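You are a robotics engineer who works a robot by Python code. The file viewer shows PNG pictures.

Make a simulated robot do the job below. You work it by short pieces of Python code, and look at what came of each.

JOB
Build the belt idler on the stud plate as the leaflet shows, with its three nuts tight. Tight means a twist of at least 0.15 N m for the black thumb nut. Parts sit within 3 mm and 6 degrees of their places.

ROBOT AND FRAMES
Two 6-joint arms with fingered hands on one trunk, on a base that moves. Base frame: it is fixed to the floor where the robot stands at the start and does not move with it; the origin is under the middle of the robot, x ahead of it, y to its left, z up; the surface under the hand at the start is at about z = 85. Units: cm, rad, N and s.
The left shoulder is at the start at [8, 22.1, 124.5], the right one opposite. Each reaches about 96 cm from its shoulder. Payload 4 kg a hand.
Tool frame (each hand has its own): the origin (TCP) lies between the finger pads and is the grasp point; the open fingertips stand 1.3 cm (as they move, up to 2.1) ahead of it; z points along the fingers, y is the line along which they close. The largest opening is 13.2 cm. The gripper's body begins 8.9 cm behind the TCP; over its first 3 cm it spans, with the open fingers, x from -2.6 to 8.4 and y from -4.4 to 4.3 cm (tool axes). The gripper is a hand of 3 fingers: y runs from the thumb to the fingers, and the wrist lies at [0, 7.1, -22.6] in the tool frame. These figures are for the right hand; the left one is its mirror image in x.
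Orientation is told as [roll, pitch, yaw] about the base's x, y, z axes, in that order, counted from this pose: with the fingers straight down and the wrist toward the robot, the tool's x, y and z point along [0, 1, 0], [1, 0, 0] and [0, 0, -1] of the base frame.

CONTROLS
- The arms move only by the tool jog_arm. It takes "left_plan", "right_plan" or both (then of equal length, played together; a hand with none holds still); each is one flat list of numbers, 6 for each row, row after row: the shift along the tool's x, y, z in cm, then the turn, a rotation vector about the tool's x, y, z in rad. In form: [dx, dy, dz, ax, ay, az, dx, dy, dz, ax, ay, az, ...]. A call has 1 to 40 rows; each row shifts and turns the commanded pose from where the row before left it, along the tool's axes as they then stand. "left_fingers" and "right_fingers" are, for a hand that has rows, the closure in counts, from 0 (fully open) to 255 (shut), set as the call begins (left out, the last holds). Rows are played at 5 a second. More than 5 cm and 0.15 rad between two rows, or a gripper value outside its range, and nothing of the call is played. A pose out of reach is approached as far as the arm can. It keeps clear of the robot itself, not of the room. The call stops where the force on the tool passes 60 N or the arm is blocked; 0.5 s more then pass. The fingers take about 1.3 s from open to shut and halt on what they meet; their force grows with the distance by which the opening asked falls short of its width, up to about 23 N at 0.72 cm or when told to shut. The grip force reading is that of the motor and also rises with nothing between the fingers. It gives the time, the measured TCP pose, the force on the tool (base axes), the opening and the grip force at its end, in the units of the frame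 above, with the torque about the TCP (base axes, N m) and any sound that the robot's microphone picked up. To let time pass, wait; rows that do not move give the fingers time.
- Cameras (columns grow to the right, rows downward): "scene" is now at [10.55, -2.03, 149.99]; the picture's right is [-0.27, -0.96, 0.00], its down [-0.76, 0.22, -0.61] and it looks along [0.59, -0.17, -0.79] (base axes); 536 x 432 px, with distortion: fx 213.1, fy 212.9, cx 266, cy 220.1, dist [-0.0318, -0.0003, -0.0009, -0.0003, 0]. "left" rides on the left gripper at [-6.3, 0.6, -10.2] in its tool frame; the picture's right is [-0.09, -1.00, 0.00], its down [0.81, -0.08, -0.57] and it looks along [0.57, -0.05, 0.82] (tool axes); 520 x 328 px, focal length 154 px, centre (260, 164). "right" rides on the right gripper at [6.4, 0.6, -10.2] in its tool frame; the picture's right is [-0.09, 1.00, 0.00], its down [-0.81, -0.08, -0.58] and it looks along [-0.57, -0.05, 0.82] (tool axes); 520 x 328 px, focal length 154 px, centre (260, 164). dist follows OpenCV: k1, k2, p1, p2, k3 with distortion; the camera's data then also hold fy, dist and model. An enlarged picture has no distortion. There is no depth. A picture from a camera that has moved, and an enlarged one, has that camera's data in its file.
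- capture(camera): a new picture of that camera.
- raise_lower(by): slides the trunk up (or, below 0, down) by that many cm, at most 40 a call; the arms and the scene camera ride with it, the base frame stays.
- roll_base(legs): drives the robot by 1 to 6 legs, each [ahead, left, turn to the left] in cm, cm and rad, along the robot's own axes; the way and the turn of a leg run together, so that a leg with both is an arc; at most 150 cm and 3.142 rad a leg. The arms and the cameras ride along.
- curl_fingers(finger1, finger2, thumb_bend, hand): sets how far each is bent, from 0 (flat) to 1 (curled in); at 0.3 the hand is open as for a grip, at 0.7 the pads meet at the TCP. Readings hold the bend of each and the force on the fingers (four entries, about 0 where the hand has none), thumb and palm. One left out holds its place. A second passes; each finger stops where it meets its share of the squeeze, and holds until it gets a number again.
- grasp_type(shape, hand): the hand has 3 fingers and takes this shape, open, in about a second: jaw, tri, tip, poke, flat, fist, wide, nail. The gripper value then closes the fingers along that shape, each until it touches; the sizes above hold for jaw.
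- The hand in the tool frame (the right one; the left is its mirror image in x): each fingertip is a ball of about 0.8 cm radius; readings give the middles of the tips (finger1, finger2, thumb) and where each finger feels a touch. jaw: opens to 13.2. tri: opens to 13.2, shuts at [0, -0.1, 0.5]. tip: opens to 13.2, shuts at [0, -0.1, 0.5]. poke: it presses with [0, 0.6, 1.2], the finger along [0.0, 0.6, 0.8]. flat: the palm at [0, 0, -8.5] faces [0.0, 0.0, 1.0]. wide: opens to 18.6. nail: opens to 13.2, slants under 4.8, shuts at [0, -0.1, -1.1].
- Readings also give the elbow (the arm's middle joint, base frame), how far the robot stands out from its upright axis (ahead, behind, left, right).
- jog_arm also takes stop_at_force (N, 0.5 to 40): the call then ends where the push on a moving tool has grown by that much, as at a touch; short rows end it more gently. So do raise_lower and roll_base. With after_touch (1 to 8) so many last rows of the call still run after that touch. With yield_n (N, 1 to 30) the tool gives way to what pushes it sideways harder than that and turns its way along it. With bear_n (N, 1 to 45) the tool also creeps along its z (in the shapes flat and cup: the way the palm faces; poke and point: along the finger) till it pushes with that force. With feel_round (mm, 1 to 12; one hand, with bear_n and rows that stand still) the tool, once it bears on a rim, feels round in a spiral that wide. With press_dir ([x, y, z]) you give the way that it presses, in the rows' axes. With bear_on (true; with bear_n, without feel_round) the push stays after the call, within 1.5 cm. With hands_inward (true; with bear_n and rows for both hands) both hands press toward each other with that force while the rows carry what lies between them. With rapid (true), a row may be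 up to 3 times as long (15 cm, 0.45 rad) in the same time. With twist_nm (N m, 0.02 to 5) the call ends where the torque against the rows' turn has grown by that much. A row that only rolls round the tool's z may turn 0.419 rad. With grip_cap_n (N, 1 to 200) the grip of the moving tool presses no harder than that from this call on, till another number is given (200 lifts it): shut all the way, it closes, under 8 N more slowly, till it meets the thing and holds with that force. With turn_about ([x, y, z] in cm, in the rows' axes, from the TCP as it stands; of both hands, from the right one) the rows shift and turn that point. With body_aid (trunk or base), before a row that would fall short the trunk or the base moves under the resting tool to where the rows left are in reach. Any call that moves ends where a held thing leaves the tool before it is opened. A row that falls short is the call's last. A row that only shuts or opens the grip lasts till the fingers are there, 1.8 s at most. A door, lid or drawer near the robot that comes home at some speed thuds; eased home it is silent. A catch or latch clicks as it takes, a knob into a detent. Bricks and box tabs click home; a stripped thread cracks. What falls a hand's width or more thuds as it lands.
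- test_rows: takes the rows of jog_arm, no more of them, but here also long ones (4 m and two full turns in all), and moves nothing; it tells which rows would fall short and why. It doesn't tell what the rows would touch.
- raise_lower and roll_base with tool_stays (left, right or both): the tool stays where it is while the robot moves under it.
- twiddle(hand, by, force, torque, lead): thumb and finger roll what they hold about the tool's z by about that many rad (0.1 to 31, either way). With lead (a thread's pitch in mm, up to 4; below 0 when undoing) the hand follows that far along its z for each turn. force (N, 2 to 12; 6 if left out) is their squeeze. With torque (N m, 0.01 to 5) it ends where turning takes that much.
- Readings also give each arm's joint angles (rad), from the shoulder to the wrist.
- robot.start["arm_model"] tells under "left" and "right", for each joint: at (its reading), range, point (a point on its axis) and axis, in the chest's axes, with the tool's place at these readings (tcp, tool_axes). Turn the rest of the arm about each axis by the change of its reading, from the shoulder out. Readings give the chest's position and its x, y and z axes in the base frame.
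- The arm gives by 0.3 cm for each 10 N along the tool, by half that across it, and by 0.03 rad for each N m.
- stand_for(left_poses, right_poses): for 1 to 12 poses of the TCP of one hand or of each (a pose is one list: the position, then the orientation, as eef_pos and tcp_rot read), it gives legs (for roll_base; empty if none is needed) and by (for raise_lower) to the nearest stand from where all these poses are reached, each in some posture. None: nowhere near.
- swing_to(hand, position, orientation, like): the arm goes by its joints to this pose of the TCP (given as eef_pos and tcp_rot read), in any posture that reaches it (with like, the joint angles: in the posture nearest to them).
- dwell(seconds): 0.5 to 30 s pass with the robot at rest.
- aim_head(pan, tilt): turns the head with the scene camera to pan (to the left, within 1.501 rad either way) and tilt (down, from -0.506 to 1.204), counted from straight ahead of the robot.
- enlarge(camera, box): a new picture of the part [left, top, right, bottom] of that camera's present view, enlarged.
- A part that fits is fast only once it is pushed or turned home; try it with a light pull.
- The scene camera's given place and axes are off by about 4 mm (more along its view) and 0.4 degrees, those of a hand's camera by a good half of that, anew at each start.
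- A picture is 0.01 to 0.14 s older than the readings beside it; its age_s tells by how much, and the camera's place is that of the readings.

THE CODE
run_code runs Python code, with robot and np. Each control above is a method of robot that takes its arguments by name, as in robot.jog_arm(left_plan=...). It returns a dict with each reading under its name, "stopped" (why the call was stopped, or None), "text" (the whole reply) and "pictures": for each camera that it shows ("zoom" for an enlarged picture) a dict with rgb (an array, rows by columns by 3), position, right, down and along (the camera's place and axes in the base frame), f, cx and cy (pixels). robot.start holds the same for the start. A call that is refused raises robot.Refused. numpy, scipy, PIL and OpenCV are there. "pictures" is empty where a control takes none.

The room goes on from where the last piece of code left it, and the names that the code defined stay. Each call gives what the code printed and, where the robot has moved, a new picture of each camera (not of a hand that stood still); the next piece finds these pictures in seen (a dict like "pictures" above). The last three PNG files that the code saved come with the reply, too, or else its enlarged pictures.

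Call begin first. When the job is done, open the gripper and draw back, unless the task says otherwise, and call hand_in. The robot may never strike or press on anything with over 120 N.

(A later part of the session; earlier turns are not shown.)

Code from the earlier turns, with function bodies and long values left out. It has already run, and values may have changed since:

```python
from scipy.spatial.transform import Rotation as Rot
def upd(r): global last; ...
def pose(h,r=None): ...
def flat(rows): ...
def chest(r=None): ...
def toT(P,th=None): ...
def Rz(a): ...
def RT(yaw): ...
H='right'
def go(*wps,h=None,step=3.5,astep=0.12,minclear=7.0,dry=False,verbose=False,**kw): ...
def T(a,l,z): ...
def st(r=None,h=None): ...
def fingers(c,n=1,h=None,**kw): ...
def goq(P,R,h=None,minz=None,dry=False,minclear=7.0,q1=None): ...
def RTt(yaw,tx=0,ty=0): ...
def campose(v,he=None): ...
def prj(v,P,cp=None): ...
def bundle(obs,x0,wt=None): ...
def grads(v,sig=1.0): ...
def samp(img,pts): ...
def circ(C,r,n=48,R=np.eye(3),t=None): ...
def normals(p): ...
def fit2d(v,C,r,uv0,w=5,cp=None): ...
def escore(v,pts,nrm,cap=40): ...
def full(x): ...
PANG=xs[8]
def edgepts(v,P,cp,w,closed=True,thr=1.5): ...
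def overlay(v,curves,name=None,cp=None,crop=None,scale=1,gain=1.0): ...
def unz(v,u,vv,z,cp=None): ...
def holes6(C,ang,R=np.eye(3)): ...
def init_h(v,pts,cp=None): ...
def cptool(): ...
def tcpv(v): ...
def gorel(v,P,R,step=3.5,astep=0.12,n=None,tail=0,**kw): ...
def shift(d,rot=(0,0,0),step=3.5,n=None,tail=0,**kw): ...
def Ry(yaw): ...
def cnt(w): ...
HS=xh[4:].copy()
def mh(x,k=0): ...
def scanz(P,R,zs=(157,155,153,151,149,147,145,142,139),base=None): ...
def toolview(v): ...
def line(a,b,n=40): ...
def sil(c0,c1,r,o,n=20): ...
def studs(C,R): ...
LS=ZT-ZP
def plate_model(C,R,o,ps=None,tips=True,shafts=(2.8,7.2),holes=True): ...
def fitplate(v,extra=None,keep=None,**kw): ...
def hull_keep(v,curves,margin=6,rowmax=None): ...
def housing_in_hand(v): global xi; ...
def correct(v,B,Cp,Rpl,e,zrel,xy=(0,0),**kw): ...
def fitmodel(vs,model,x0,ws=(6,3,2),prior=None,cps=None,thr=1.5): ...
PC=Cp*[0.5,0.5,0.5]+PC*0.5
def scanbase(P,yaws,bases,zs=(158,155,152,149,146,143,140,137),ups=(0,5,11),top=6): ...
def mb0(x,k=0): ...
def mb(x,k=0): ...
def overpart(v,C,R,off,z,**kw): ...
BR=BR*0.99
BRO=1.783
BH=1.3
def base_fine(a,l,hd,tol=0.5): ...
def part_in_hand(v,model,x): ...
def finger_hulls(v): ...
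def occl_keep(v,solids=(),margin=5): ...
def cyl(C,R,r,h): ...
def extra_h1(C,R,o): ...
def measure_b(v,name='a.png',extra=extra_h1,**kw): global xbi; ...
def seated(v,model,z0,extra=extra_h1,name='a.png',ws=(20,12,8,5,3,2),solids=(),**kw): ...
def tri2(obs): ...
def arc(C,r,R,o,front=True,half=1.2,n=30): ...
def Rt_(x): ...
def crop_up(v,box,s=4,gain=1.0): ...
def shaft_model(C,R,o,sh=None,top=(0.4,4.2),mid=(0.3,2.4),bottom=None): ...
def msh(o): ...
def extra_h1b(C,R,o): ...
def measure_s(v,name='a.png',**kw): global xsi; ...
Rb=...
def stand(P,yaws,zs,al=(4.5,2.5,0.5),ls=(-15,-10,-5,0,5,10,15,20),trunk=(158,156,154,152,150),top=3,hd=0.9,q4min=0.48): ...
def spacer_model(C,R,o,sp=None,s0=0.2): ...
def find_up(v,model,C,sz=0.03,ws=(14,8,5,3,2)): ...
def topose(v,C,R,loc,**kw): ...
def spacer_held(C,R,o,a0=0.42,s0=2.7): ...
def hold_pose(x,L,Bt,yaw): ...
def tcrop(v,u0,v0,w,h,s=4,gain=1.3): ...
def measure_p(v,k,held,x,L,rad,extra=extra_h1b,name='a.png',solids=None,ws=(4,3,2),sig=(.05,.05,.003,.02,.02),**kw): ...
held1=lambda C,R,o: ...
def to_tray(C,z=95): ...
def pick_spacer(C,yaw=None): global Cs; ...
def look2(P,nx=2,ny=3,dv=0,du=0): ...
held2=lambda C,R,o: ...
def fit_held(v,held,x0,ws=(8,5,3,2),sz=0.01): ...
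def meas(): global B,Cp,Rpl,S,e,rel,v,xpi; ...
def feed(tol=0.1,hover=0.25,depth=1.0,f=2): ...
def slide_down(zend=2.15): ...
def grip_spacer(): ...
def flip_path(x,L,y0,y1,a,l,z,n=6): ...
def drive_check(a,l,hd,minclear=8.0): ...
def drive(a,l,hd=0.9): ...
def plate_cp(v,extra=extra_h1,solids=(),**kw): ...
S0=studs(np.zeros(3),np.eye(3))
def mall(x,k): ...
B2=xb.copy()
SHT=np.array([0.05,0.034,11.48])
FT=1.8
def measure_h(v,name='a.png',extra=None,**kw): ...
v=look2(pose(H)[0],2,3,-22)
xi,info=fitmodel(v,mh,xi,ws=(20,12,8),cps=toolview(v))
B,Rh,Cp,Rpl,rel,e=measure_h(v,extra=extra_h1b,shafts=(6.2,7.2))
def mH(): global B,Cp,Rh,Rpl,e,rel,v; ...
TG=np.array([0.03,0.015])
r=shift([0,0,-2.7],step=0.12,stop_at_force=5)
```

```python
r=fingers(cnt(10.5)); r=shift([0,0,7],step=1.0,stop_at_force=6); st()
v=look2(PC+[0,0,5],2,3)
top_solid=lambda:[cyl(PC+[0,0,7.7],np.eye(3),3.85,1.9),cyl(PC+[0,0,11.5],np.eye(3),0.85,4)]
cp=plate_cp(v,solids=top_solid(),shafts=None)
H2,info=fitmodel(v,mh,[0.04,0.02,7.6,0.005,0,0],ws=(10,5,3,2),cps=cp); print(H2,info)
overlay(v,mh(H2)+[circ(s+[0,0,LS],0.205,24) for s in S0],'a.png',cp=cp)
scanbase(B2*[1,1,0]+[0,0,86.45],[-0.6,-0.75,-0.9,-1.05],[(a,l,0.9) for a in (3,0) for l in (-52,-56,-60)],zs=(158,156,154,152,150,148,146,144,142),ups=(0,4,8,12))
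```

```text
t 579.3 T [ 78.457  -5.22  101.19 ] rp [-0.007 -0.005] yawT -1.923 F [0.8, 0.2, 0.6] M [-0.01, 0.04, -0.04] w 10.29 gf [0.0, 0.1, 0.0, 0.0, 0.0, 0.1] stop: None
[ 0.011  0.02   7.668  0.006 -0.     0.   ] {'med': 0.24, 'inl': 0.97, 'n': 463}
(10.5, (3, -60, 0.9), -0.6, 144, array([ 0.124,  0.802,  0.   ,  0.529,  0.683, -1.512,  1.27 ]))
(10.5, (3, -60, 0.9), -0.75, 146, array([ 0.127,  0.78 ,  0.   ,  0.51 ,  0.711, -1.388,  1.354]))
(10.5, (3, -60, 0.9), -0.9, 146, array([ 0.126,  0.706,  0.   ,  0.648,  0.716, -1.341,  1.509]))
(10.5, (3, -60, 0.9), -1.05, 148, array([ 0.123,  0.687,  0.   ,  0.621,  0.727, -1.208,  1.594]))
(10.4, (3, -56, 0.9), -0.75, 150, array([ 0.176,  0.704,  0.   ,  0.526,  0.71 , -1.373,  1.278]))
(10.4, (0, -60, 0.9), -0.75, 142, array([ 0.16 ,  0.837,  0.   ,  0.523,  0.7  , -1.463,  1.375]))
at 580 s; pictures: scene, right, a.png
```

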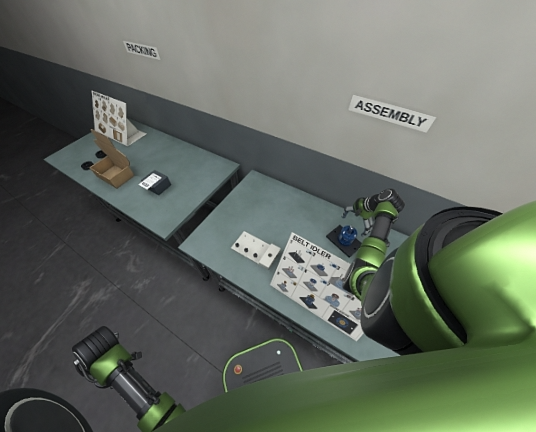

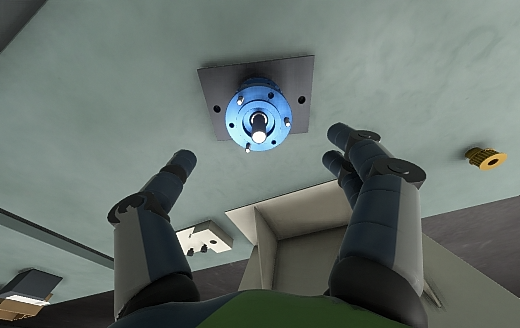

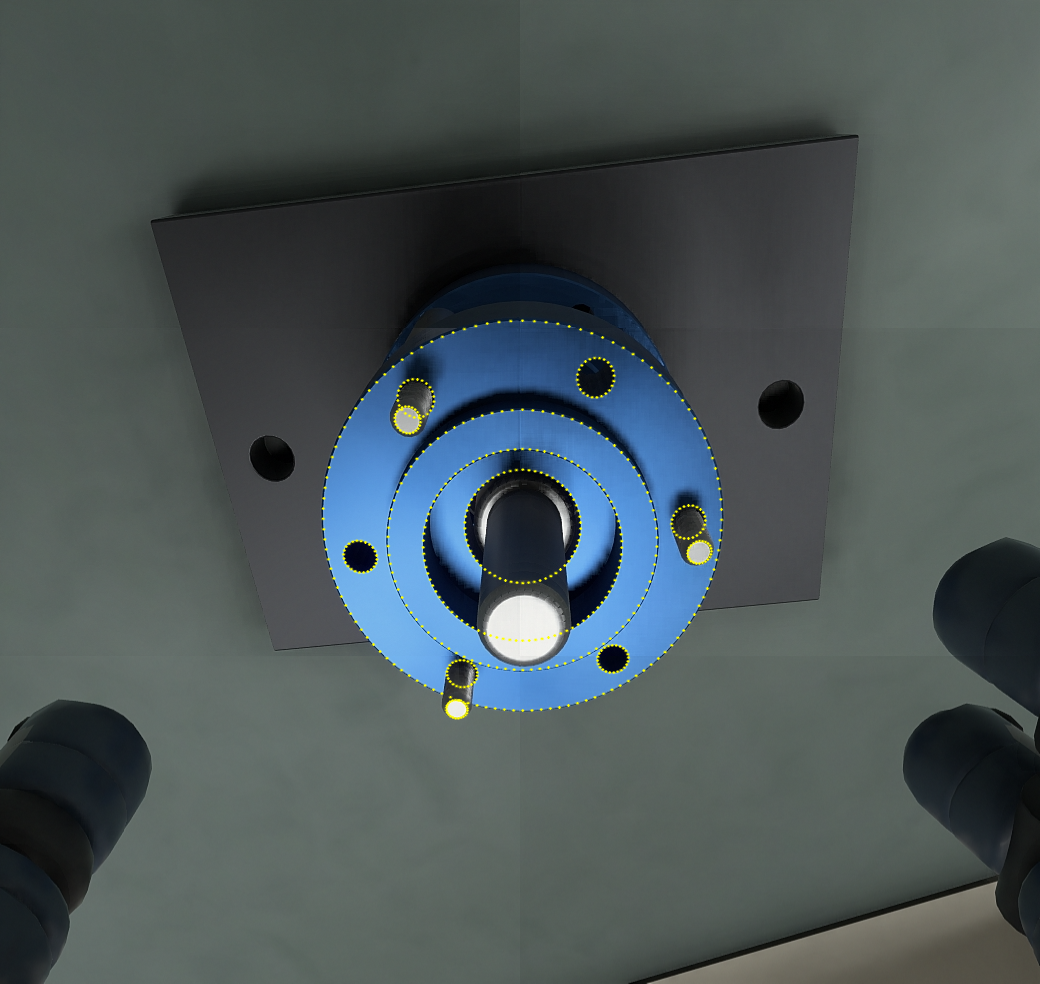

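```python
go((T(78.5,-6,104),None),right_fingers=cnt(5.4))
drive(2.5,-56); r=upd(robot.raise_lower(by=149.3-chest()[0][2])); st()
go((T(70,-38,95),RT(-1.3)),(T(66,-26,93),RT(-0.85)),step=2.5,verbose=True)
go(([B2[0],B2[1],90.5],RT(-0.78)),step=0.8,verbose=True,stop_at_force=5); st()
vb=look2(B2,2,2); xb,info=fitmodel(vb,mb,B2,ws=(20,12,8,5,3,2)); print(toT(xb),info)
overpart(vb,xb,RT(-0.78),(0.03,0.15),87.1,step=0.5,stop_at_force=4); st()
vb2=look2(B2,2,2); xb2,info=fitmodel(vb2,mb,xb,ws=(14,8,5,3,2)); p,R=tcpv(vb2); print(toT(xb2),info,R.T@(xb2-p))
overlay(vb2,mb(xb2),'a.png')
```

```text
drive clearance {'up': 16.7, 'fore': 11.4, 'hand': 25.4, 'fing': 25.3, 'cam': 25.8}
base [  2.311 -56.431] 0.908 None
t 585.9 T [ 79.715 -57.008  95.59 ] rp [-0.007 -0.005] yawT -1.923 F [0.5, -0.2, -0.7] M [-0.02, -0.01, 0.0] w 5.49 gf [0.1, 0.1, 0.1, 0.0, 0.0, 0.0] stop: None
check True {'up': 27.5, 'fore': 15.4, 'hand': 16.0, 'fing': 16.2, 'cam': 15.3} q [ 0.287  0.516  0.     1.077  0.695 -1.655  1.505]
check True {'up': 24.8, 'fore': 10.7, 'hand': 14.5, 'fing': 15.1, 'cam': 14.1} q [ 0.181  0.625  0.     0.818  0.697 -1.516  1.437]
t 593.4 T [ 63.176 -20.384  90.81 ] rp [0.003 0.002] yawT -0.783 F [-0.1, -0.3, -0.6] M [-0.02, -0.04, -0.02] w 5.49 gf [0.0, 0.0, 0.0, 0.1, 0.0, 0.0] stop: None
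[ 63.433 -20.434  86.395] {'med': 0.02, 'inl': 1.0, 'n': 288}
t 596.1 T [ 63.615 -20.286  87.04 ] rp [0.001 0.003] yawT -0.774 F [-0.3, 0.0, 0.2] M [0.0, 0.02, 0.0] w 5.49 gf [0.0, 0.0, 0.0, 0.1, 0.0, 0.0] stop: None
[ 63.597 -20.494  86.365] {'med': 0.24, 'inl': 0.99, 'n': 288} [-0.058  0.199  0.591]
at 597 s; pictures: scene, right, left, a.png
```

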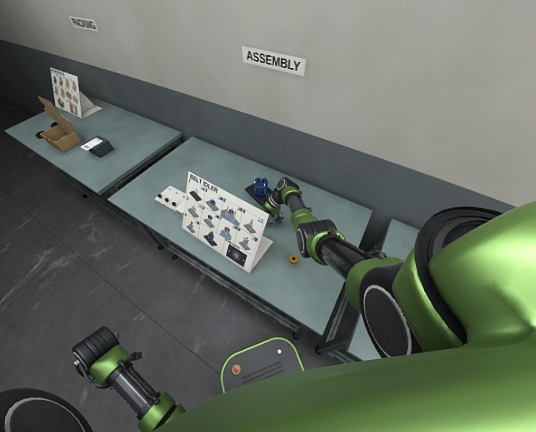

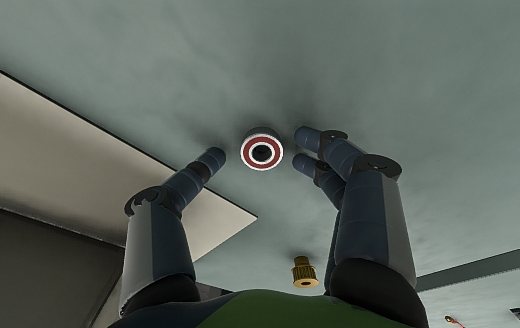

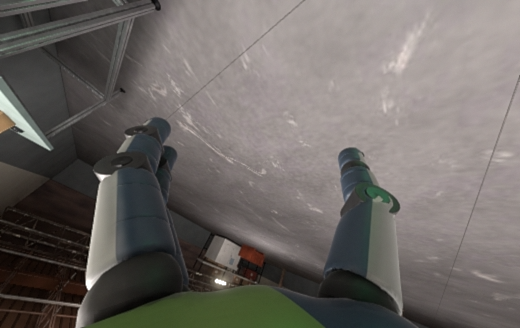

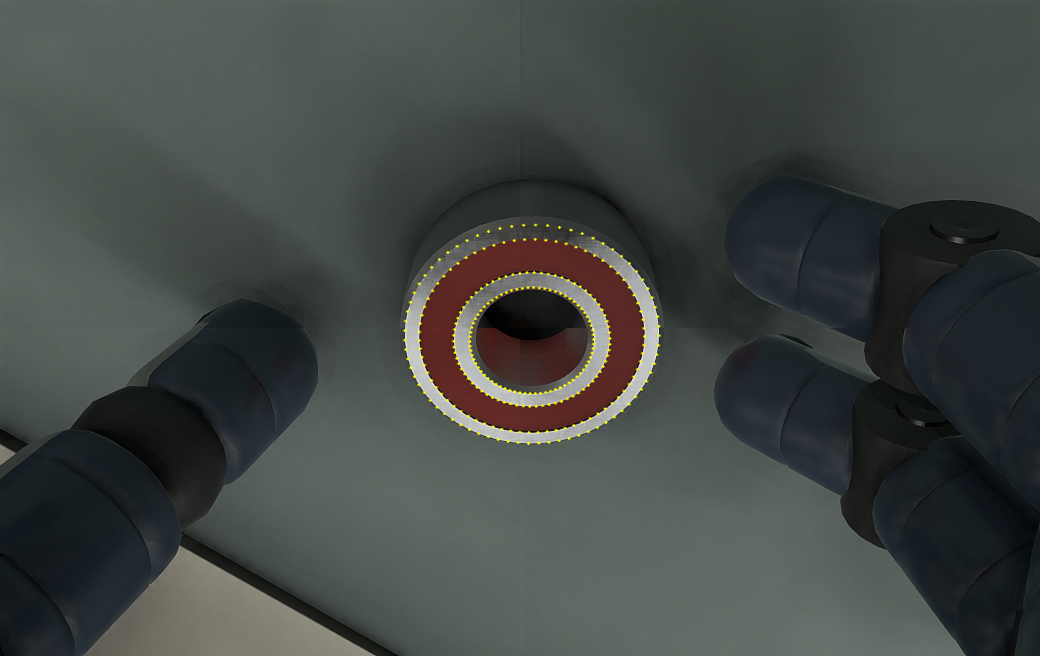

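```python
d=R.T@(xb2-p)-[0.03,0.17,0.14]
r=upd(robot.jog_arm(right_plan=flat([list(d/5)+[0,0,0]]*5),stop_at_force=2.5)); st()
vb3=look2(B2,2,2); xb3,info=fitmodel(vb3,mb,xb2,ws=(14,8,5,3,2)); p,R=tcpv(vb3); loc=R.T@(xb3-p); print(info,loc)
if loc[2]>0.24 or abs(loc[0]-0.03)>0.15:
    d=loc-[0.03,0.17,0.14]; r=upd(robot.jog_arm(right_plan=flat([list(d/3)+[0,0,0]]*3),stop_at_force=2.5)); st()
r=fingers(255,grip_cap_n=10); r=upd(robot.dwell(seconds=1.0)); st(); print(r['right_fingertips'],r.get('right_touch'))
r=shift([0,0,2.4],step=0.5); st()
v=look2(pose(H)[0],2,2); cp=toolview(v)
xbi,info=fitmodel(v,mb,[0,-0.2,-0.15,0,0],ws=(20,12,8,5,3,2),cps=cp); print(xbi,info)
overlay(v,mb(xbi),'a.png',cp=cp,gain=1.5)
if info['inl']>0.9: go((T(66,-26,93),RT(-0.85)),(T(70,-38,95),RT(-1.3)),(T(78,-57,95),Ry(PANG)),step=2.0,verbose=True); st()
```

```text
t 598.2 T [ 63.475 -20.218  86.42 ] rp [0.001 0.003] yawT -0.774 F [0.7, 0.2, -0.8] M [0.0, 0.03, 0.0] w 5.49 gf [0.0, 0.0, 0.0, 0.0, 0.0, 0.0] stop: None
{'med': 0.22, 'inl': 1.0, 'n': 287} [-0.04   0.219  0.142]
t 602.7 T [ 63.397 -20.237  86.56 ] rp [0.001 0.003] yawT -0.774 F [-0.6, -0.3, 0.0] M [0.02, 0.04, 0.02] w 2.96 gf [4.6, 4.4, 0.0, 0.0, 9.1, 0.1] stop: None
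[[1.17, 2.16, 0.49], [-1.19, 2.23, 0.52], [-0.02, -2.18, 0.3]] [[0.81, 1.72, 0.47], [-0.95, 1.77, 0.49], [0.01, -1.52, 0.25]]
t 604.1 T [ 63.476 -20.434  88.84 ] rp [0.001 0.002] yawT -0.774 F [-0.3, -0.4, -1.0] M [0.02, -0.02, 0.0] w 2.96 gf [4.7, 4.4, 0.1, 0.0, 8.9, 0.1] stop: None
[-0.073 -0.164 -0.106  0.01  -0.008] {'med': 0.24, 'inl': 0.99, 'n': 283}
check True {'up': 25.4, 'fore': 11.7, 'hand': 15.2, 'fing': 15.9, 'cam': 14.9} q [ 0.899  0.353  0.     1.39   0.651 -1.483  1.951]
t 609.6 T [ 77.976 -56.685  95.07 ] rp [ 0.005 -0.004] yawT -1.918 F [0.3, 0.3, -0.9] M [-0.03, 0.03, -0.03] w 2.96 gf [4.1, 5.4, 0.0, 0.0, 9.0, 0.0] stop: None
at 610 s; pictures: scene, right, a.png
```

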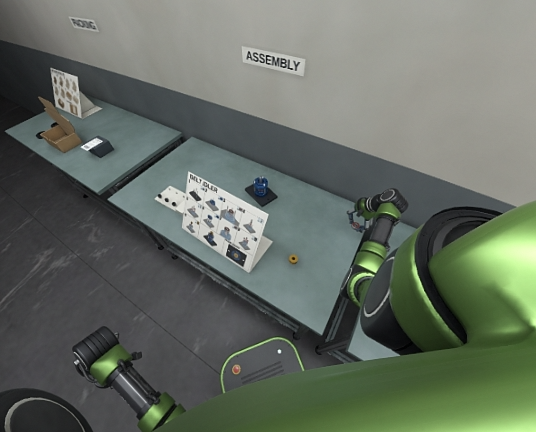

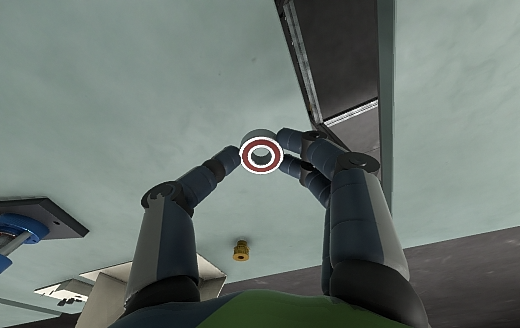

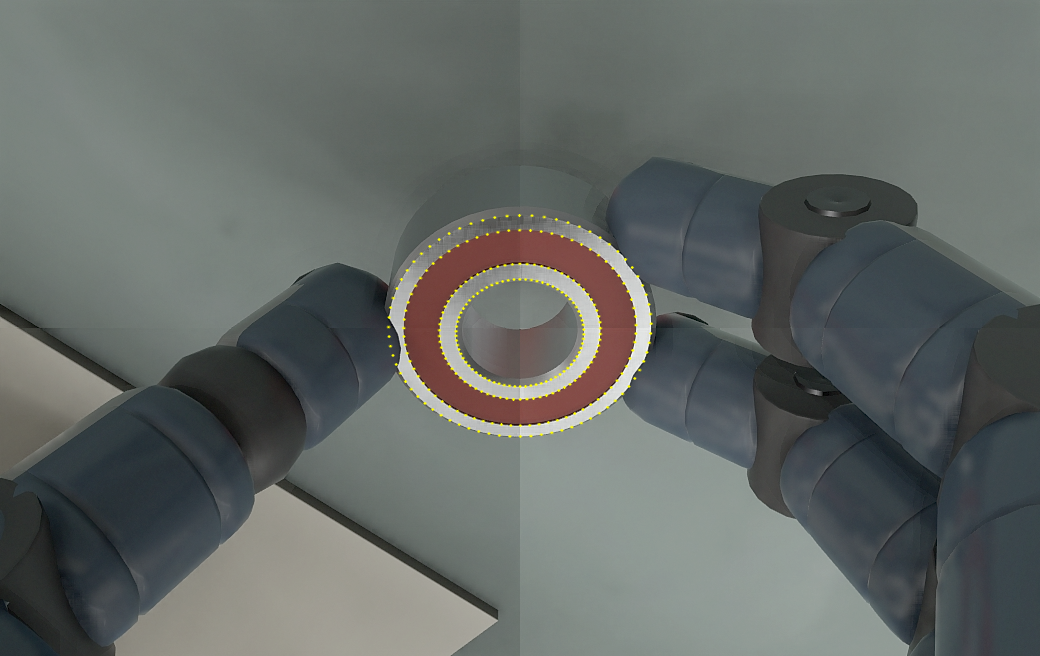

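```python
r=upd(robot.raise_lower(by=157.8-chest()[0][2])); drive(1.1,-5.3)
go(([PC[0],PC[1],103],Ry(PANG)),([PC[0],PC[1],100.6],Ry(PANG)),step=1.5,verbose=True); st()
def extra_h2(C,R,o,pocket=True):
    c=C+R@H2[:3]; Z=R[:,2]
    out=[(circ(h,HS[0],24,R),True) for h in holes6(c,H2[3],R)[1::2]]+[(circ(c,HS[1],120,R),True),(circ(c+Z*HS[2],HS[3],90,R),True)]
    return out+([(circ(c+Z*HS[2],HS[4],90,R),True)] if pocket else [])
def fitplate(v,extra=None,keep=None,lowkeep=None,**kw):
    o0,R0_=campose(v)
    def mod(x,k=0):
        R=Rot.from_rotvec(x[3:6]).as_matrix()@Rz(PANG); out=plate_model(PC+x[:3],R,o0,**kw)
        if extra: out+=extra(PC+x[:3],R,o0)
        return out
    x=np.zeros(6); m0=mod(x); masks=[keep(prj(v,P)) if keep else np.ones(len(P),bool) for P,c in m0]
    if lowkeep: masks=[m_&(lowkeep(prj(v,P))|(P[:,2]>PC[2]+7)) for m_,(P,c) in zip(masks,m0)]
    def mod2(x,k=0):
        out=[]
        for (P,c),mk in zip(mod(x),masks):
            if mk.all(): out.append((P,c))
            else:
                ii=np.where(mk)[0]
                for seg in np.split(ii,np.where(np.diff(ii)>1)[0]+1):
                    if len(seg)>=3: out.append((P[seg],False))
        return out
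    x,info=fitmodel(v,mod2,x,ws=(14,8,5,3,2),prior=(np.zeros(6),np.array([.3,.3,.15,.001,.001,.02])/3))
    return PC+x[:3],Rot.from_rotvec(x[3:6]).as_matrix()@Rz(PANG),mod2(x),x,info
def fit_top(v,solids=(),pocket=True,tips=True):
    return fitplate(v,keep=occl_keep(v,list(solids)+[cyl(PC+[0,0,11.5],np.eye(3),0.85,3.3)]),lowkeep=occl_keep(v,[cyl(PC+[0,0,7.7],np.eye(3),3.85,7.7)]),extra=lambda C,R,o:extra_h2(C,R,o,pocket),shafts=None,tips=tips)
def mB():
    global v,xbi,B,Rb,Cp,Rpl,rel,e
    v=look2(pose(H)[0],2,3,-22)
    xbi,C,Rb,info=part_in_hand(v,mb,xbi)
    Cp,Rpl,mod,x,info2=fit_top(v,[cyl(C,Rb,BRO,BH)])
    B=C-BH*Rb[:,2]; rel=Rpl.T@(B-Cp); z=Rpl.T@Rb[:,2]; p,R=tcpv(v); yv=Rpl.T@R[:,1]
    e=np.array([-z[1],z[0],np.arctan2(yv[1],yv[0])])
    print('hand',xbi,info,'plate',x,info2); print('bearing bottom in plate frame',rel,'tilt/turn',e)
    overlay(v,mod+[circ(C,BR[0],60,Rb),circ(Cp+Rpl@SHT,0.6,30)],'a.png',gain=1.3)
mB()
```

```text
drive clearance {'up': 17.4, 'fore': 10.8, 'hand': 23.4, 'fing': 23.3, 'cam': 23.7}
base [ 1.133 -4.005] 0.901 None
check True {'up': 17.4, 'fore': 10.5, 'hand': 24.5, 'fing': 24.5, 'cam': 24.8} q [ 0.906  0.41   0.     1.223  0.66  -1.402  1.875]
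t 617.2 T [ 78.594  -5.022 100.46 ] rp [ 0.    -0.002] yawT -1.922 F [-0.5, -0.7, -0.7] M [-0.05, 0.01, -0.01] w 2.88 gf [4.1, 4.8, 0.0, 0.0, 8.3, 0.0] stop: None
hand [-0.051 -0.116 -0.128 -0.008  0.013] {'med': 0.03, 'inl': 0.99, 'n': 282} plate [-0.033  0.013  0.106  0.     0.    -0.   ] {'med': 0.27, 'inl': 0.88, 'n': 427}
bearing bottom in plate frame [ 0.097 -0.199 12.359] tilt/turn [-0.011 -0.009 -0.005]
at 618 s; pictures: scene, right, left, a.png
```

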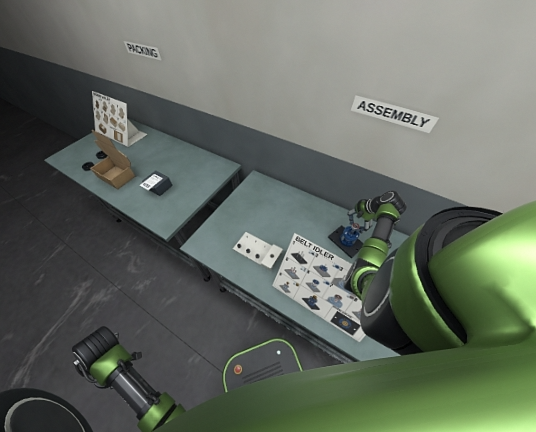

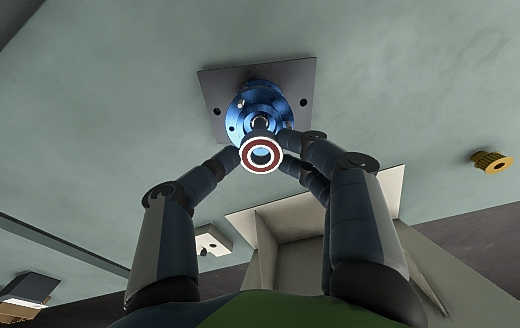

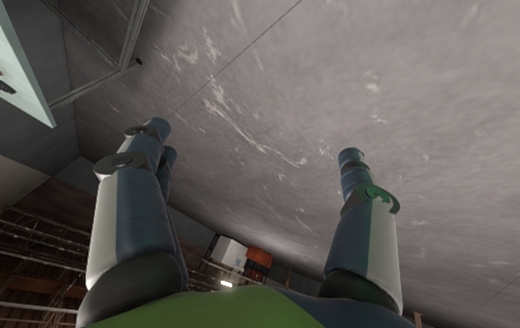

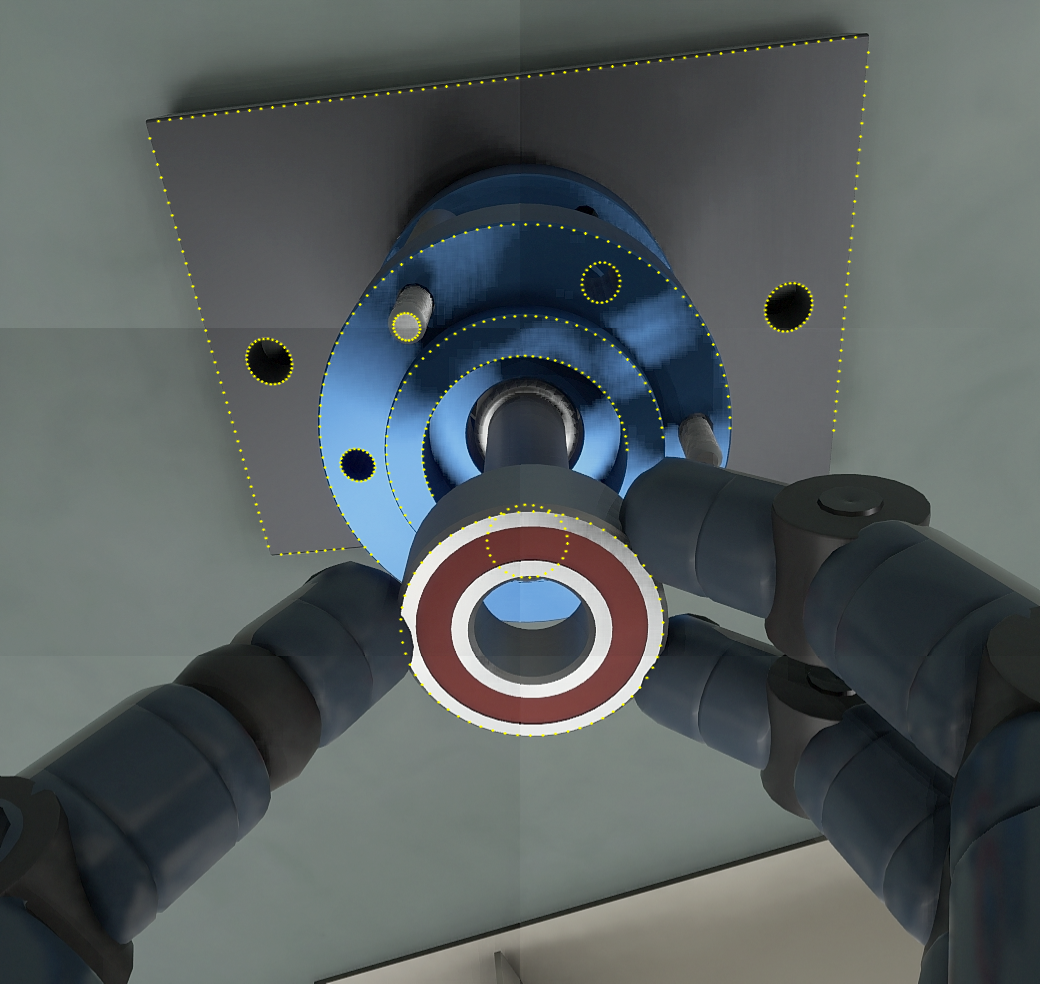

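```python
BR=BR*0.993; BH=1.38; TG=SHT[:2].copy(); mB()
r=correct(v,B,Cp,Rpl,e*0.5,11.8,xy=TG,step=0.15,stop_at_force=2.5); mB()
for k in range(3):
    if np.hypot(*(rel[:2]-TG))<0.09: break
    r=correct(v,B,Cp,Rpl,e*0,11.7,xy=TG+(rel[:2]-TG)*0.2,n=3,tail=1); mB()
if np.hypot(*(rel[:2]-TG))<0.12:
    r=correct(v,B,Cp,Rpl,e*0,10.2,xy=TG+(rel[:2]-TG)*0.3,step=0.08,stop_at_force=2.5); st(); mB()
    if not r['stopped']:
        r=correct(v,B,Cp,Rpl,e*0,8.55,xy=H2[:2]*0.6+rel[:2]*0.4,step=0.12,stop_at_force=2.5); st(); mB()
```

```text
hand [-0.006 -0.12  -0.058 -0.008  0.014] {'med': 0.02, 'inl': 0.99, 'n': 282} plate [-0.036  0.015  0.098  0.     0.    -0.   ] {'med': 0.26, 'inl': 0.88, 'n': 431}
bearing bottom in plate frame [ 0.103 -0.154 12.348] tilt/turn [-0.011 -0.01  -0.005]
hand [ 0.011 -0.135 -0.072  0.007  0.048] {'med': 0.02, 'inl': 1.0, 'n': 280} plate [-0.023  0.013  0.1    0.001  0.001 -0.   ] {'med': 0.28, 'inl': 0.93, 'n': 394}
bearing bottom in plate frame [-0.029  0.016 11.614] tilt/turn [-0.042  0.011  0.004]
t 624.1 T [78.945 -4.986 98.43 ] rp [0.006 0.006] yawT -1.914 F [-0.1, 0.1, -0.2] M [0.04, 0.01, 0.03] w 2.83 gf [4.7, 4.7, 0.1, 0.0, 8.6, 0.0] stop: None
hand [-0.003 -0.133 -0.062  0.     0.018] {'med': 0.03, 'inl': 0.99, 'n': 280} plate [-0.05  -0.026  0.037  0.     0.001  0.001] {'med': 0.25, 'inl': 0.92, 'n': 379}
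bearing bottom in plate frame [-0.143  0.014 10.284] tilt/turn [-0.013  0.004  0.005]
t 628.0 T [78.879 -5.26  96.75 ] rp [0.006 0.006] yawT -1.914 F [0.1, 0.3, -1.1] M [0.0, 0.02, 0.0] w 2.83 gf [4.7, 4.8, 0.1, 0.1, 8.8, 0.1] stop: None
hand [-0.005 -0.128 -0.062  0.002  0.017] {'med': 0.21, 'inl': 0.93, 'n': 230} plate [ 0.038 -0.048 -0.055  0.001  0.001  0.002] {'med': 0.25, 'inl': 0.96, 'n': 338}
bearing bottom in plate frame [0.084 0.104 8.516] tilt/turn [-0.011  0.007  0.005]
at 629 s; pictures: scene, right, a.png
```

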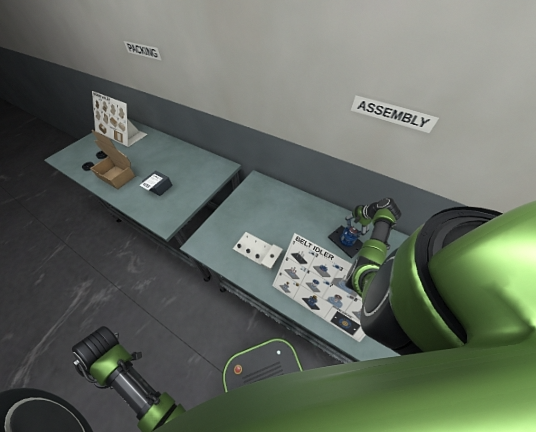

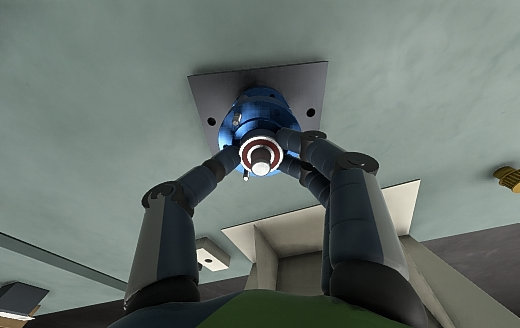

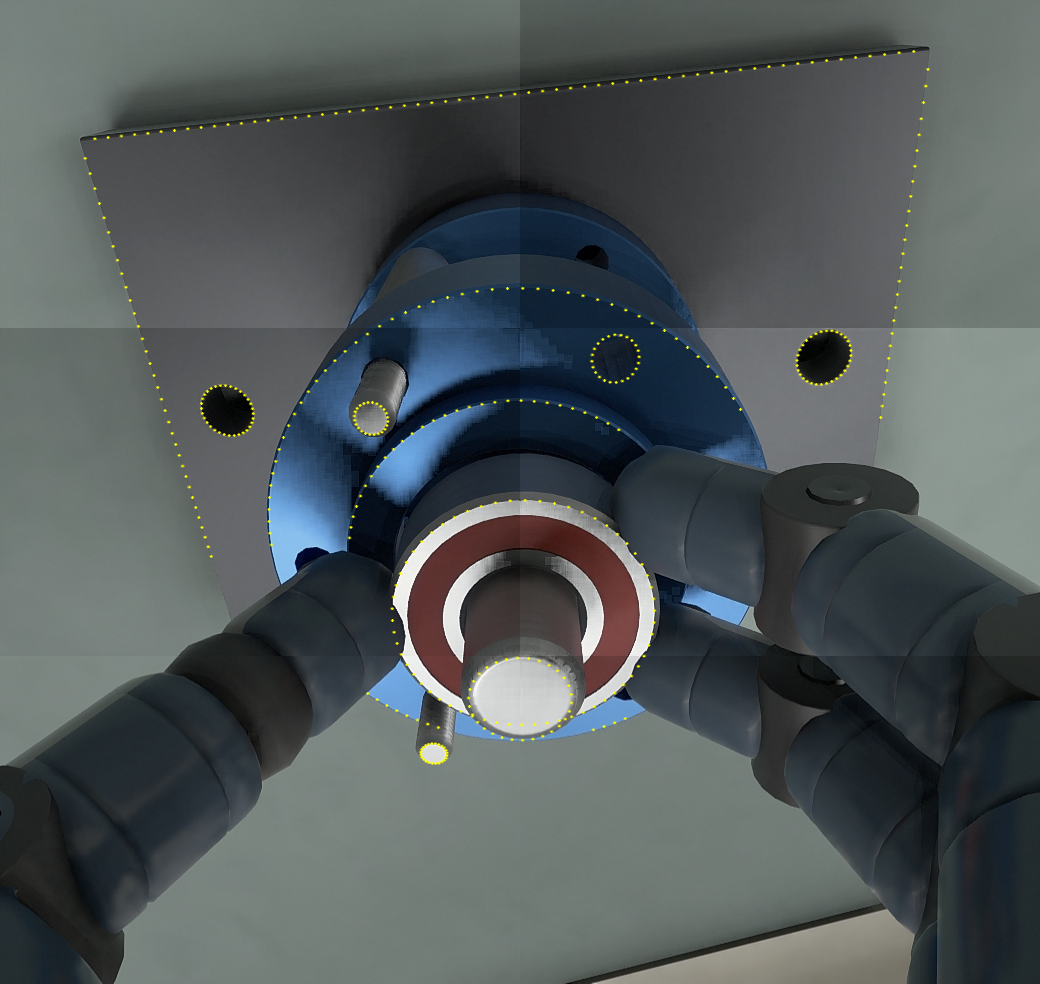

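```python
r=correct(v,B,Cp,Rpl,e*0,7.8,xy=H2[:2]*0.7+rel[:2]*0.3,step=0.06,stop_at_force=2.5); st(); print(r.get('right_touch')); mB()
if np.hypot(*(rel[:2]-H2[:2]))<0.09 and rel[2]<8.22:
    r=fingers(cnt(4.6)); st()
    v=look2(pose(H)[0],2,3,-22); Cp,Rpl,mod,x,info2=fit_top(v,pocket=False)
    xx,info=fitmodel(v,lambda x,k:mb(x)[:2],np.r_[Cp+Rpl@[H2[0],H2[1],8.47],0,0],ws=(14,8,5,3,2)); print('bearing top',Rpl.T@(xx[:3]-Cp),xx[3:],info)
    overlay(v,mod+mb(xx)[:2],'a.png',gain=1.3)
```

```text
STOPPED stopped in row 10 (right hand): the force on the tool changed by as much as was asked; the commanded pose now lies on the row's line, as far along as the tool got
t 631.0 T [78.904 -5.192 96.37 ] rp [0.006 0.005] yawT -1.914 F [-0.4, 1.5, -0.1] M [-0.03, 0.01, -0.04] w 2.87 gf [6.4, 4.9, 0.1, 0.0, 9.2, 0.1] stop: stopped in row 10 (right hand): the force on the tool changed by as much as was asked; the commanded pose now lies on the row's line, as far along as the tool got
[[0.79, 1.73, 0.75], [-0.86, 1.58, 0.55], [0.07, -1.59, 0.35]]
hand [-0.014 -0.119 -0.056 -0.004  0.008] {'med': 0.23, 'inl': 0.93, 'n': 230} plate [-0.128  0.019 -0.043  0.002  0.001  0.   ] {'med': 0.28, 'inl': 0.93, 'n': 349}
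bearing bottom in plate frame [0.071 0.089 8.255] tilt/turn [-0.003 -0.     0.005]
at 632 s; pictures: scene, a.png
```

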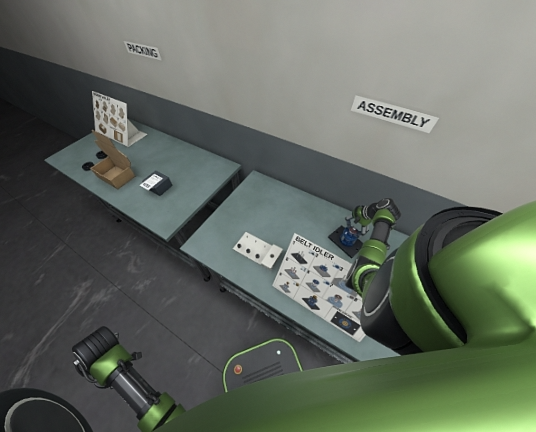

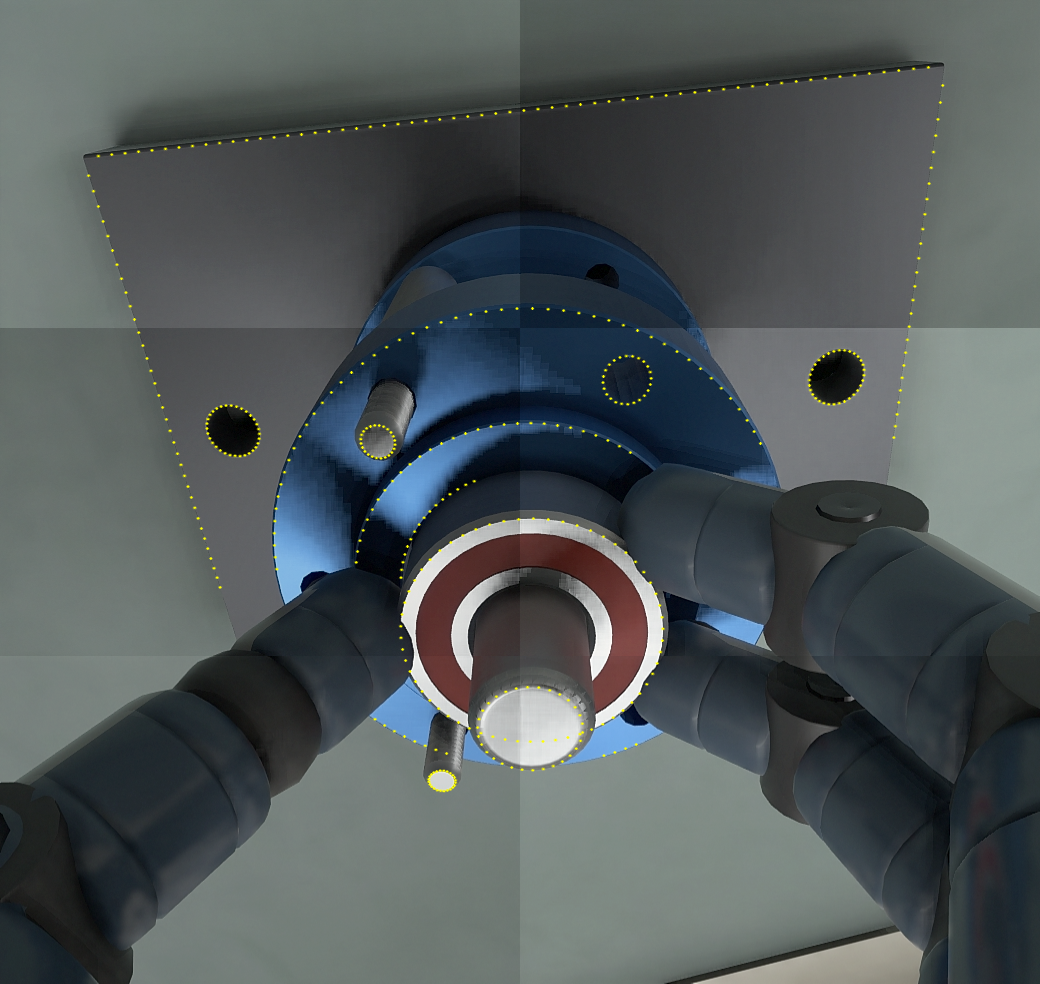

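```python
r=correct(v,B,Cp,Rpl,e*0,rel[2]-0.02,xy=H2[:2],n=3,tail=1); st(); mB()
r=fingers(cnt(4.6)); st()
def top_bearing():
    global v,Cp,Rpl,xx
    v=look2(pose(H)[0],2,3,-22); Cp,Rpl,mod,x,info2=fit_top(v,pocket=False)
    best=None
    for z0 in (8.47,9.0,9.6):
        x_,info=fitmodel(v,lambda x,k:mb(x)[:2],np.r_[Cp+Rpl@[H2[0],H2[1],z0],0,0],ws=(10,6,3,2))
        if best is None or info['inl']*info['n']>best[1]['inl']*best[1]['n']: best=(x_,info)
    xx,info=best; print('bearing top',Rpl.T@(xx[:3]-Cp),xx[3:],info)
    overlay(v,mod+mb(xx)[:2],'a.png',gain=1.3)
top_bearing()
```

```text
t 632.5 T [78.996 -5.108 96.38 ] rp [0.004 0.005] yawT -1.914 F [-0.7, -0.2, -0.6] M [-0.07, 0.0, 0.01] w 2.86 gf [4.7, 5.0, 0.0, 0.0, 8.8, 0.1] stop: None
hand [-0.01  -0.127 -0.059 -0.004  0.009] {'med': 0.2, 'inl': 0.95, 'n': 228} plate [-0.036 -0.012 -0.075  0.001  0.002  0.   ] {'med': 0.3, 'inl': 0.98, 'n': 332}
bearing bottom in plate frame [-0.04   0.133  8.309] tilt/turn [-0.004  0.001  0.005]
t 634.2 T [78.89  -5.011 96.52 ] rp [0.006 0.006] yawT -1.914 F [-0.6, -0.3, 0.8] M [0.0, 0.01, -0.01] w 4.53 gf [0.1, 0.4, 0.0, 0.0, 0.0, 0.1] stop: None
bearing top [0.028 0.037 8.485] [0.003 0.004] {'med': 0.06, 'inl': 0.97, 'n': 130}
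at 635 s; pictures: scene, right, a.png
```

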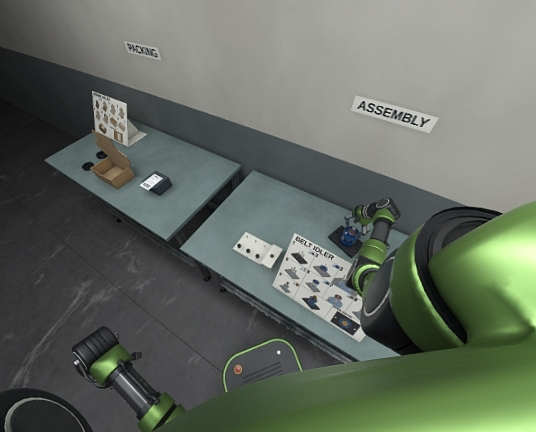

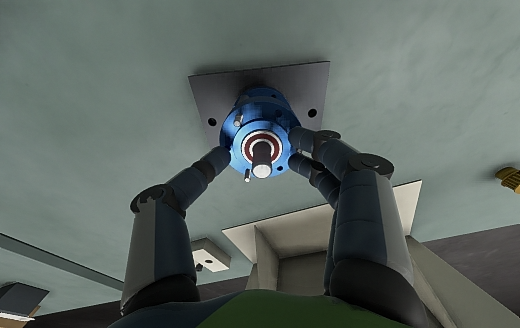

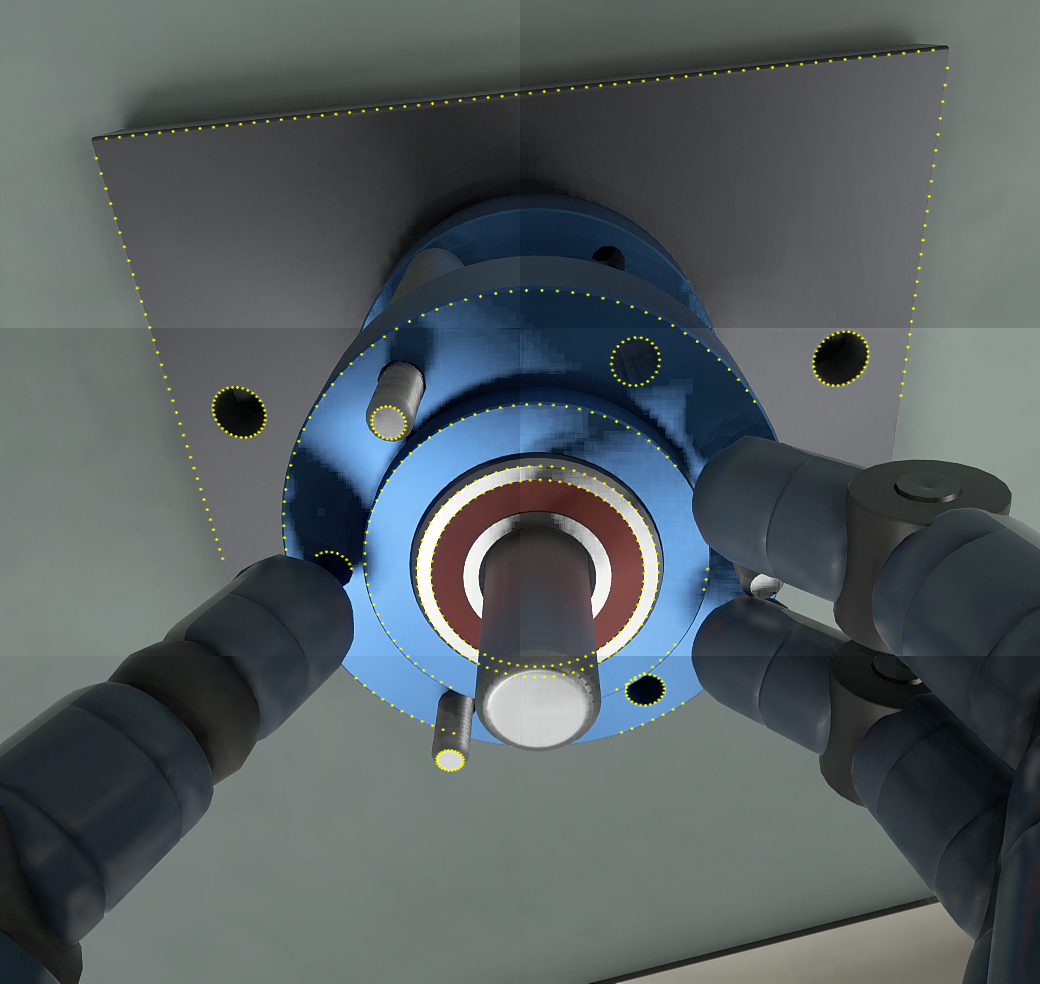

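```python
r=shift([0,0,7.5],step=0.8,stop_at_force=5); st()
drive(2.5,20)
go((T(74,34,100),RT(-1.2)),(T(74,34,95),RT(-0.9)),(T(74,34,95),RT(0.3)),(T(74,34,95),RT(1.6)),(T(66,40,96),RT(2.0)),verbose=True,right_fingers=cnt(3.5)); st()
upd(robot.grasp_type(shape='tip',hand='right')); fingers(cnt(3.0),grip_cap_n=200)
try:
    r=upd(robot.twiddle(hand='right',by=1.5,force=4)); print(r['text'])
except robot.Refused as ex: print('refused',ex)
st()
```

```text
t 638.2 T [ 78.722  -4.918 103.65 ] rp [0.006 0.006] yawT -1.914 F [0.8, -0.2, 0.3] M [-0.01, 0.0, 0.0] w 4.54 gf [0.0, 0.0, 0.0, 0.1, 0.1, 0.0] stop: None
drive clearance {'up': 17.4, 'fore': 11.5, 'hand': 25.4, 'fing': 25.3, 'cam': 25.7}
base [ 2.291 20.053] 0.902 None
row 15 IK fails [ 0.555  0.812  0.     0.355  0.309 -1.794  0.45 ] [74. 34. 95.]
check False {'up': 17.5, 'fore': 10.9, 'hand': 24.9, 'fing': 25.3, 'cam': 25.4} q [ 0.555  0.812  0.     0.355  0.309 -1.794  0.45 ]
Traceback (most recent call last):
  File "code103", line 4, in <module>
    go((T(74,34,100),RT(-1.2)),(T(74,34,95),RT(-0.9)),(T(74,34,95),RT(0.3)),(T(74,34,95),RT(1.6)),(T(66,40,96),RT(2.0)),verbose=True,right_fingers=cnt(3.5)); st()
    ~~^^^^^^^^^^^^^^^^^^^^^^^^^^^^^^^^^^^^^^^^^^^^^^^^^^^^^^^^^^^^^^^^^^^^^^^^^^^^^^^^^^^^^^^^^^^^^^^^^^^^^^^^^^^^^^^^^^^^^^^^^^^^^^^^^^^^^^^^^^^^^^^^^^^^^^
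  File "code16", line 21, in go
    if not check(h,rows,minclear,verbose or dry): raise RuntimeError('path check failed')
                                                  ^^^^^^^^^^^^^^^^^^^^^^^^^^^^^^^^^^^^^^^
RuntimeError: path check failed
at 641 s; pictures: scene, right, left
```

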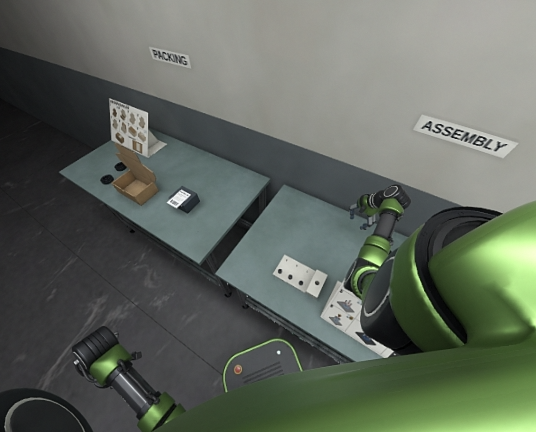

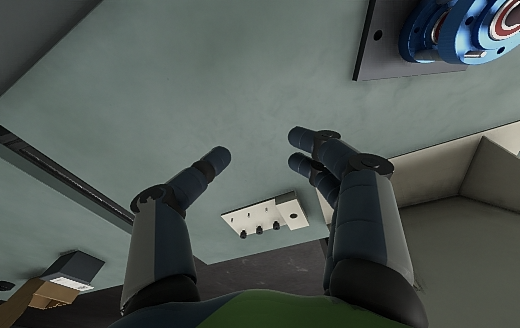

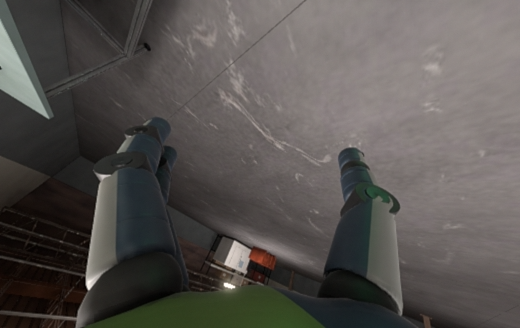

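```python
go((T(72,34,102),RT(-1.2)),right_fingers=cnt(3.5))
goq(T(68,38,100),RT(2.0),minz=93); st()
upd(robot.grasp_type(shape='tip',hand='right')); fingers(cnt(3.0),grip_cap_n=200)
try:
    r=upd(robot.twiddle(hand='right',by=1.5,force=4)); print(r['text'])
except robot.Refused as ex: print('refused',ex)
st()
```

```text
goq rows 45 min tip z 95.4
check True {'up': 18.5, 'fore': 12.0, 'hand': 25.0, 'fing': 25.4, 'cam': 21.5} q [ 0.235  0.375  0.     1.259 -0.693 -1.769 -1.43 ]
t 652.6 T [68.407 38.166 99.97 ] rp [0.003 0.   ] yawT 1.996 F [0.7, 0.2, 0.2] M [0.02, 0.01, -0.03] w 3.43 gf [0.0, 0.1, 0.0, 0.0, 0.0, 0.0] stop: None
time: 660.3
left_eef_pos: [3.13, 70.08, 102.11]
left_tcp_rot: [0.374, -0.339, 0.594]
left_wrist_force: [0.2, -0.8, -0.3]
left_mean force: [0.07, 0.03, -0.1]
left_moment: [0.02, 0.0, -0.01]
left_gripper_width: 13.22
left_finger_force: 0.1
left_shape: jaw
left_bend: [0.3, 0.3, 0.3]
left_finger forces: [0.0, 0.0, 0.1, 0.0, 0.0, 0.0]
left_fingertips: [[-1.19, 7.37, 0.51], [1.21, 7.36, 0.55], [0.03, -7.52, 0.45]]
left_joint angles: [0.579, -0.41, 0.0, 2.166, -0.482, -1.861, -0.572]
left_elbow: [-4.0, 30.38, 121.85]
right_eef_pos: [75.59, 20.74, 99.85]
right_tcp_rot: [0.003, 0.0, 1.752]
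right_wrist_force: [0.9, -0.3, 0.2]
right_mean force: [0.15, -0.13, 0.0]
right_moment: [0.03, -0.03, -0.04]
right_gripper_width: 0.0
right_finger_force: 4.5
right_shape: tip
right_bend: [0.72, 0.72, 0.7]
right_finger forces: [0.1, 0.1, 0.1, 0.1, 0.1, 0.0]
right_fingertips: [[1.16, 0.39, 0.49], [-1.2, 0.39, 0.43], [0.02, -0.62, 0.31]]
right_joint angles: [0.239, 0.384, 0.0, 1.244, -0.689, -1.766, -1.426]
right_elbow: [42.67, 13.7, 124.5]
trunk travel left (down, up): [-83.0, 1.0]
robot x, y, heading: [7.03, 18.91, 0.659]
stands out: [64.3, 29.0, 44.7, 45.9]
chest position: [7.09, 19.25, 157.68]
chest axes: [[0.7919, 0.6107, -0.0017], [-0.6107, 0.7919, 0.0003], [0.0015, 0.0008, 1.0]]
head pan, tilt: [-0.351, 0.951]
fingers rolled: 0.0
strokes: 0
stopped: the jaws are shut, and hold nothing
t 660.3 T [68.417 38.25  99.85 ] rp [0.003 0.   ] yawT 1.994 F [0.9, -0.3, 0.2] M [0.03, -0.03, -0.04] w 0.0 gf [0.1, 0.1, 0.1, 0.1, 0.1, 0.0] stop: the jaws are shut, and hold nothing
at 660 s; pictures: scene, right
```

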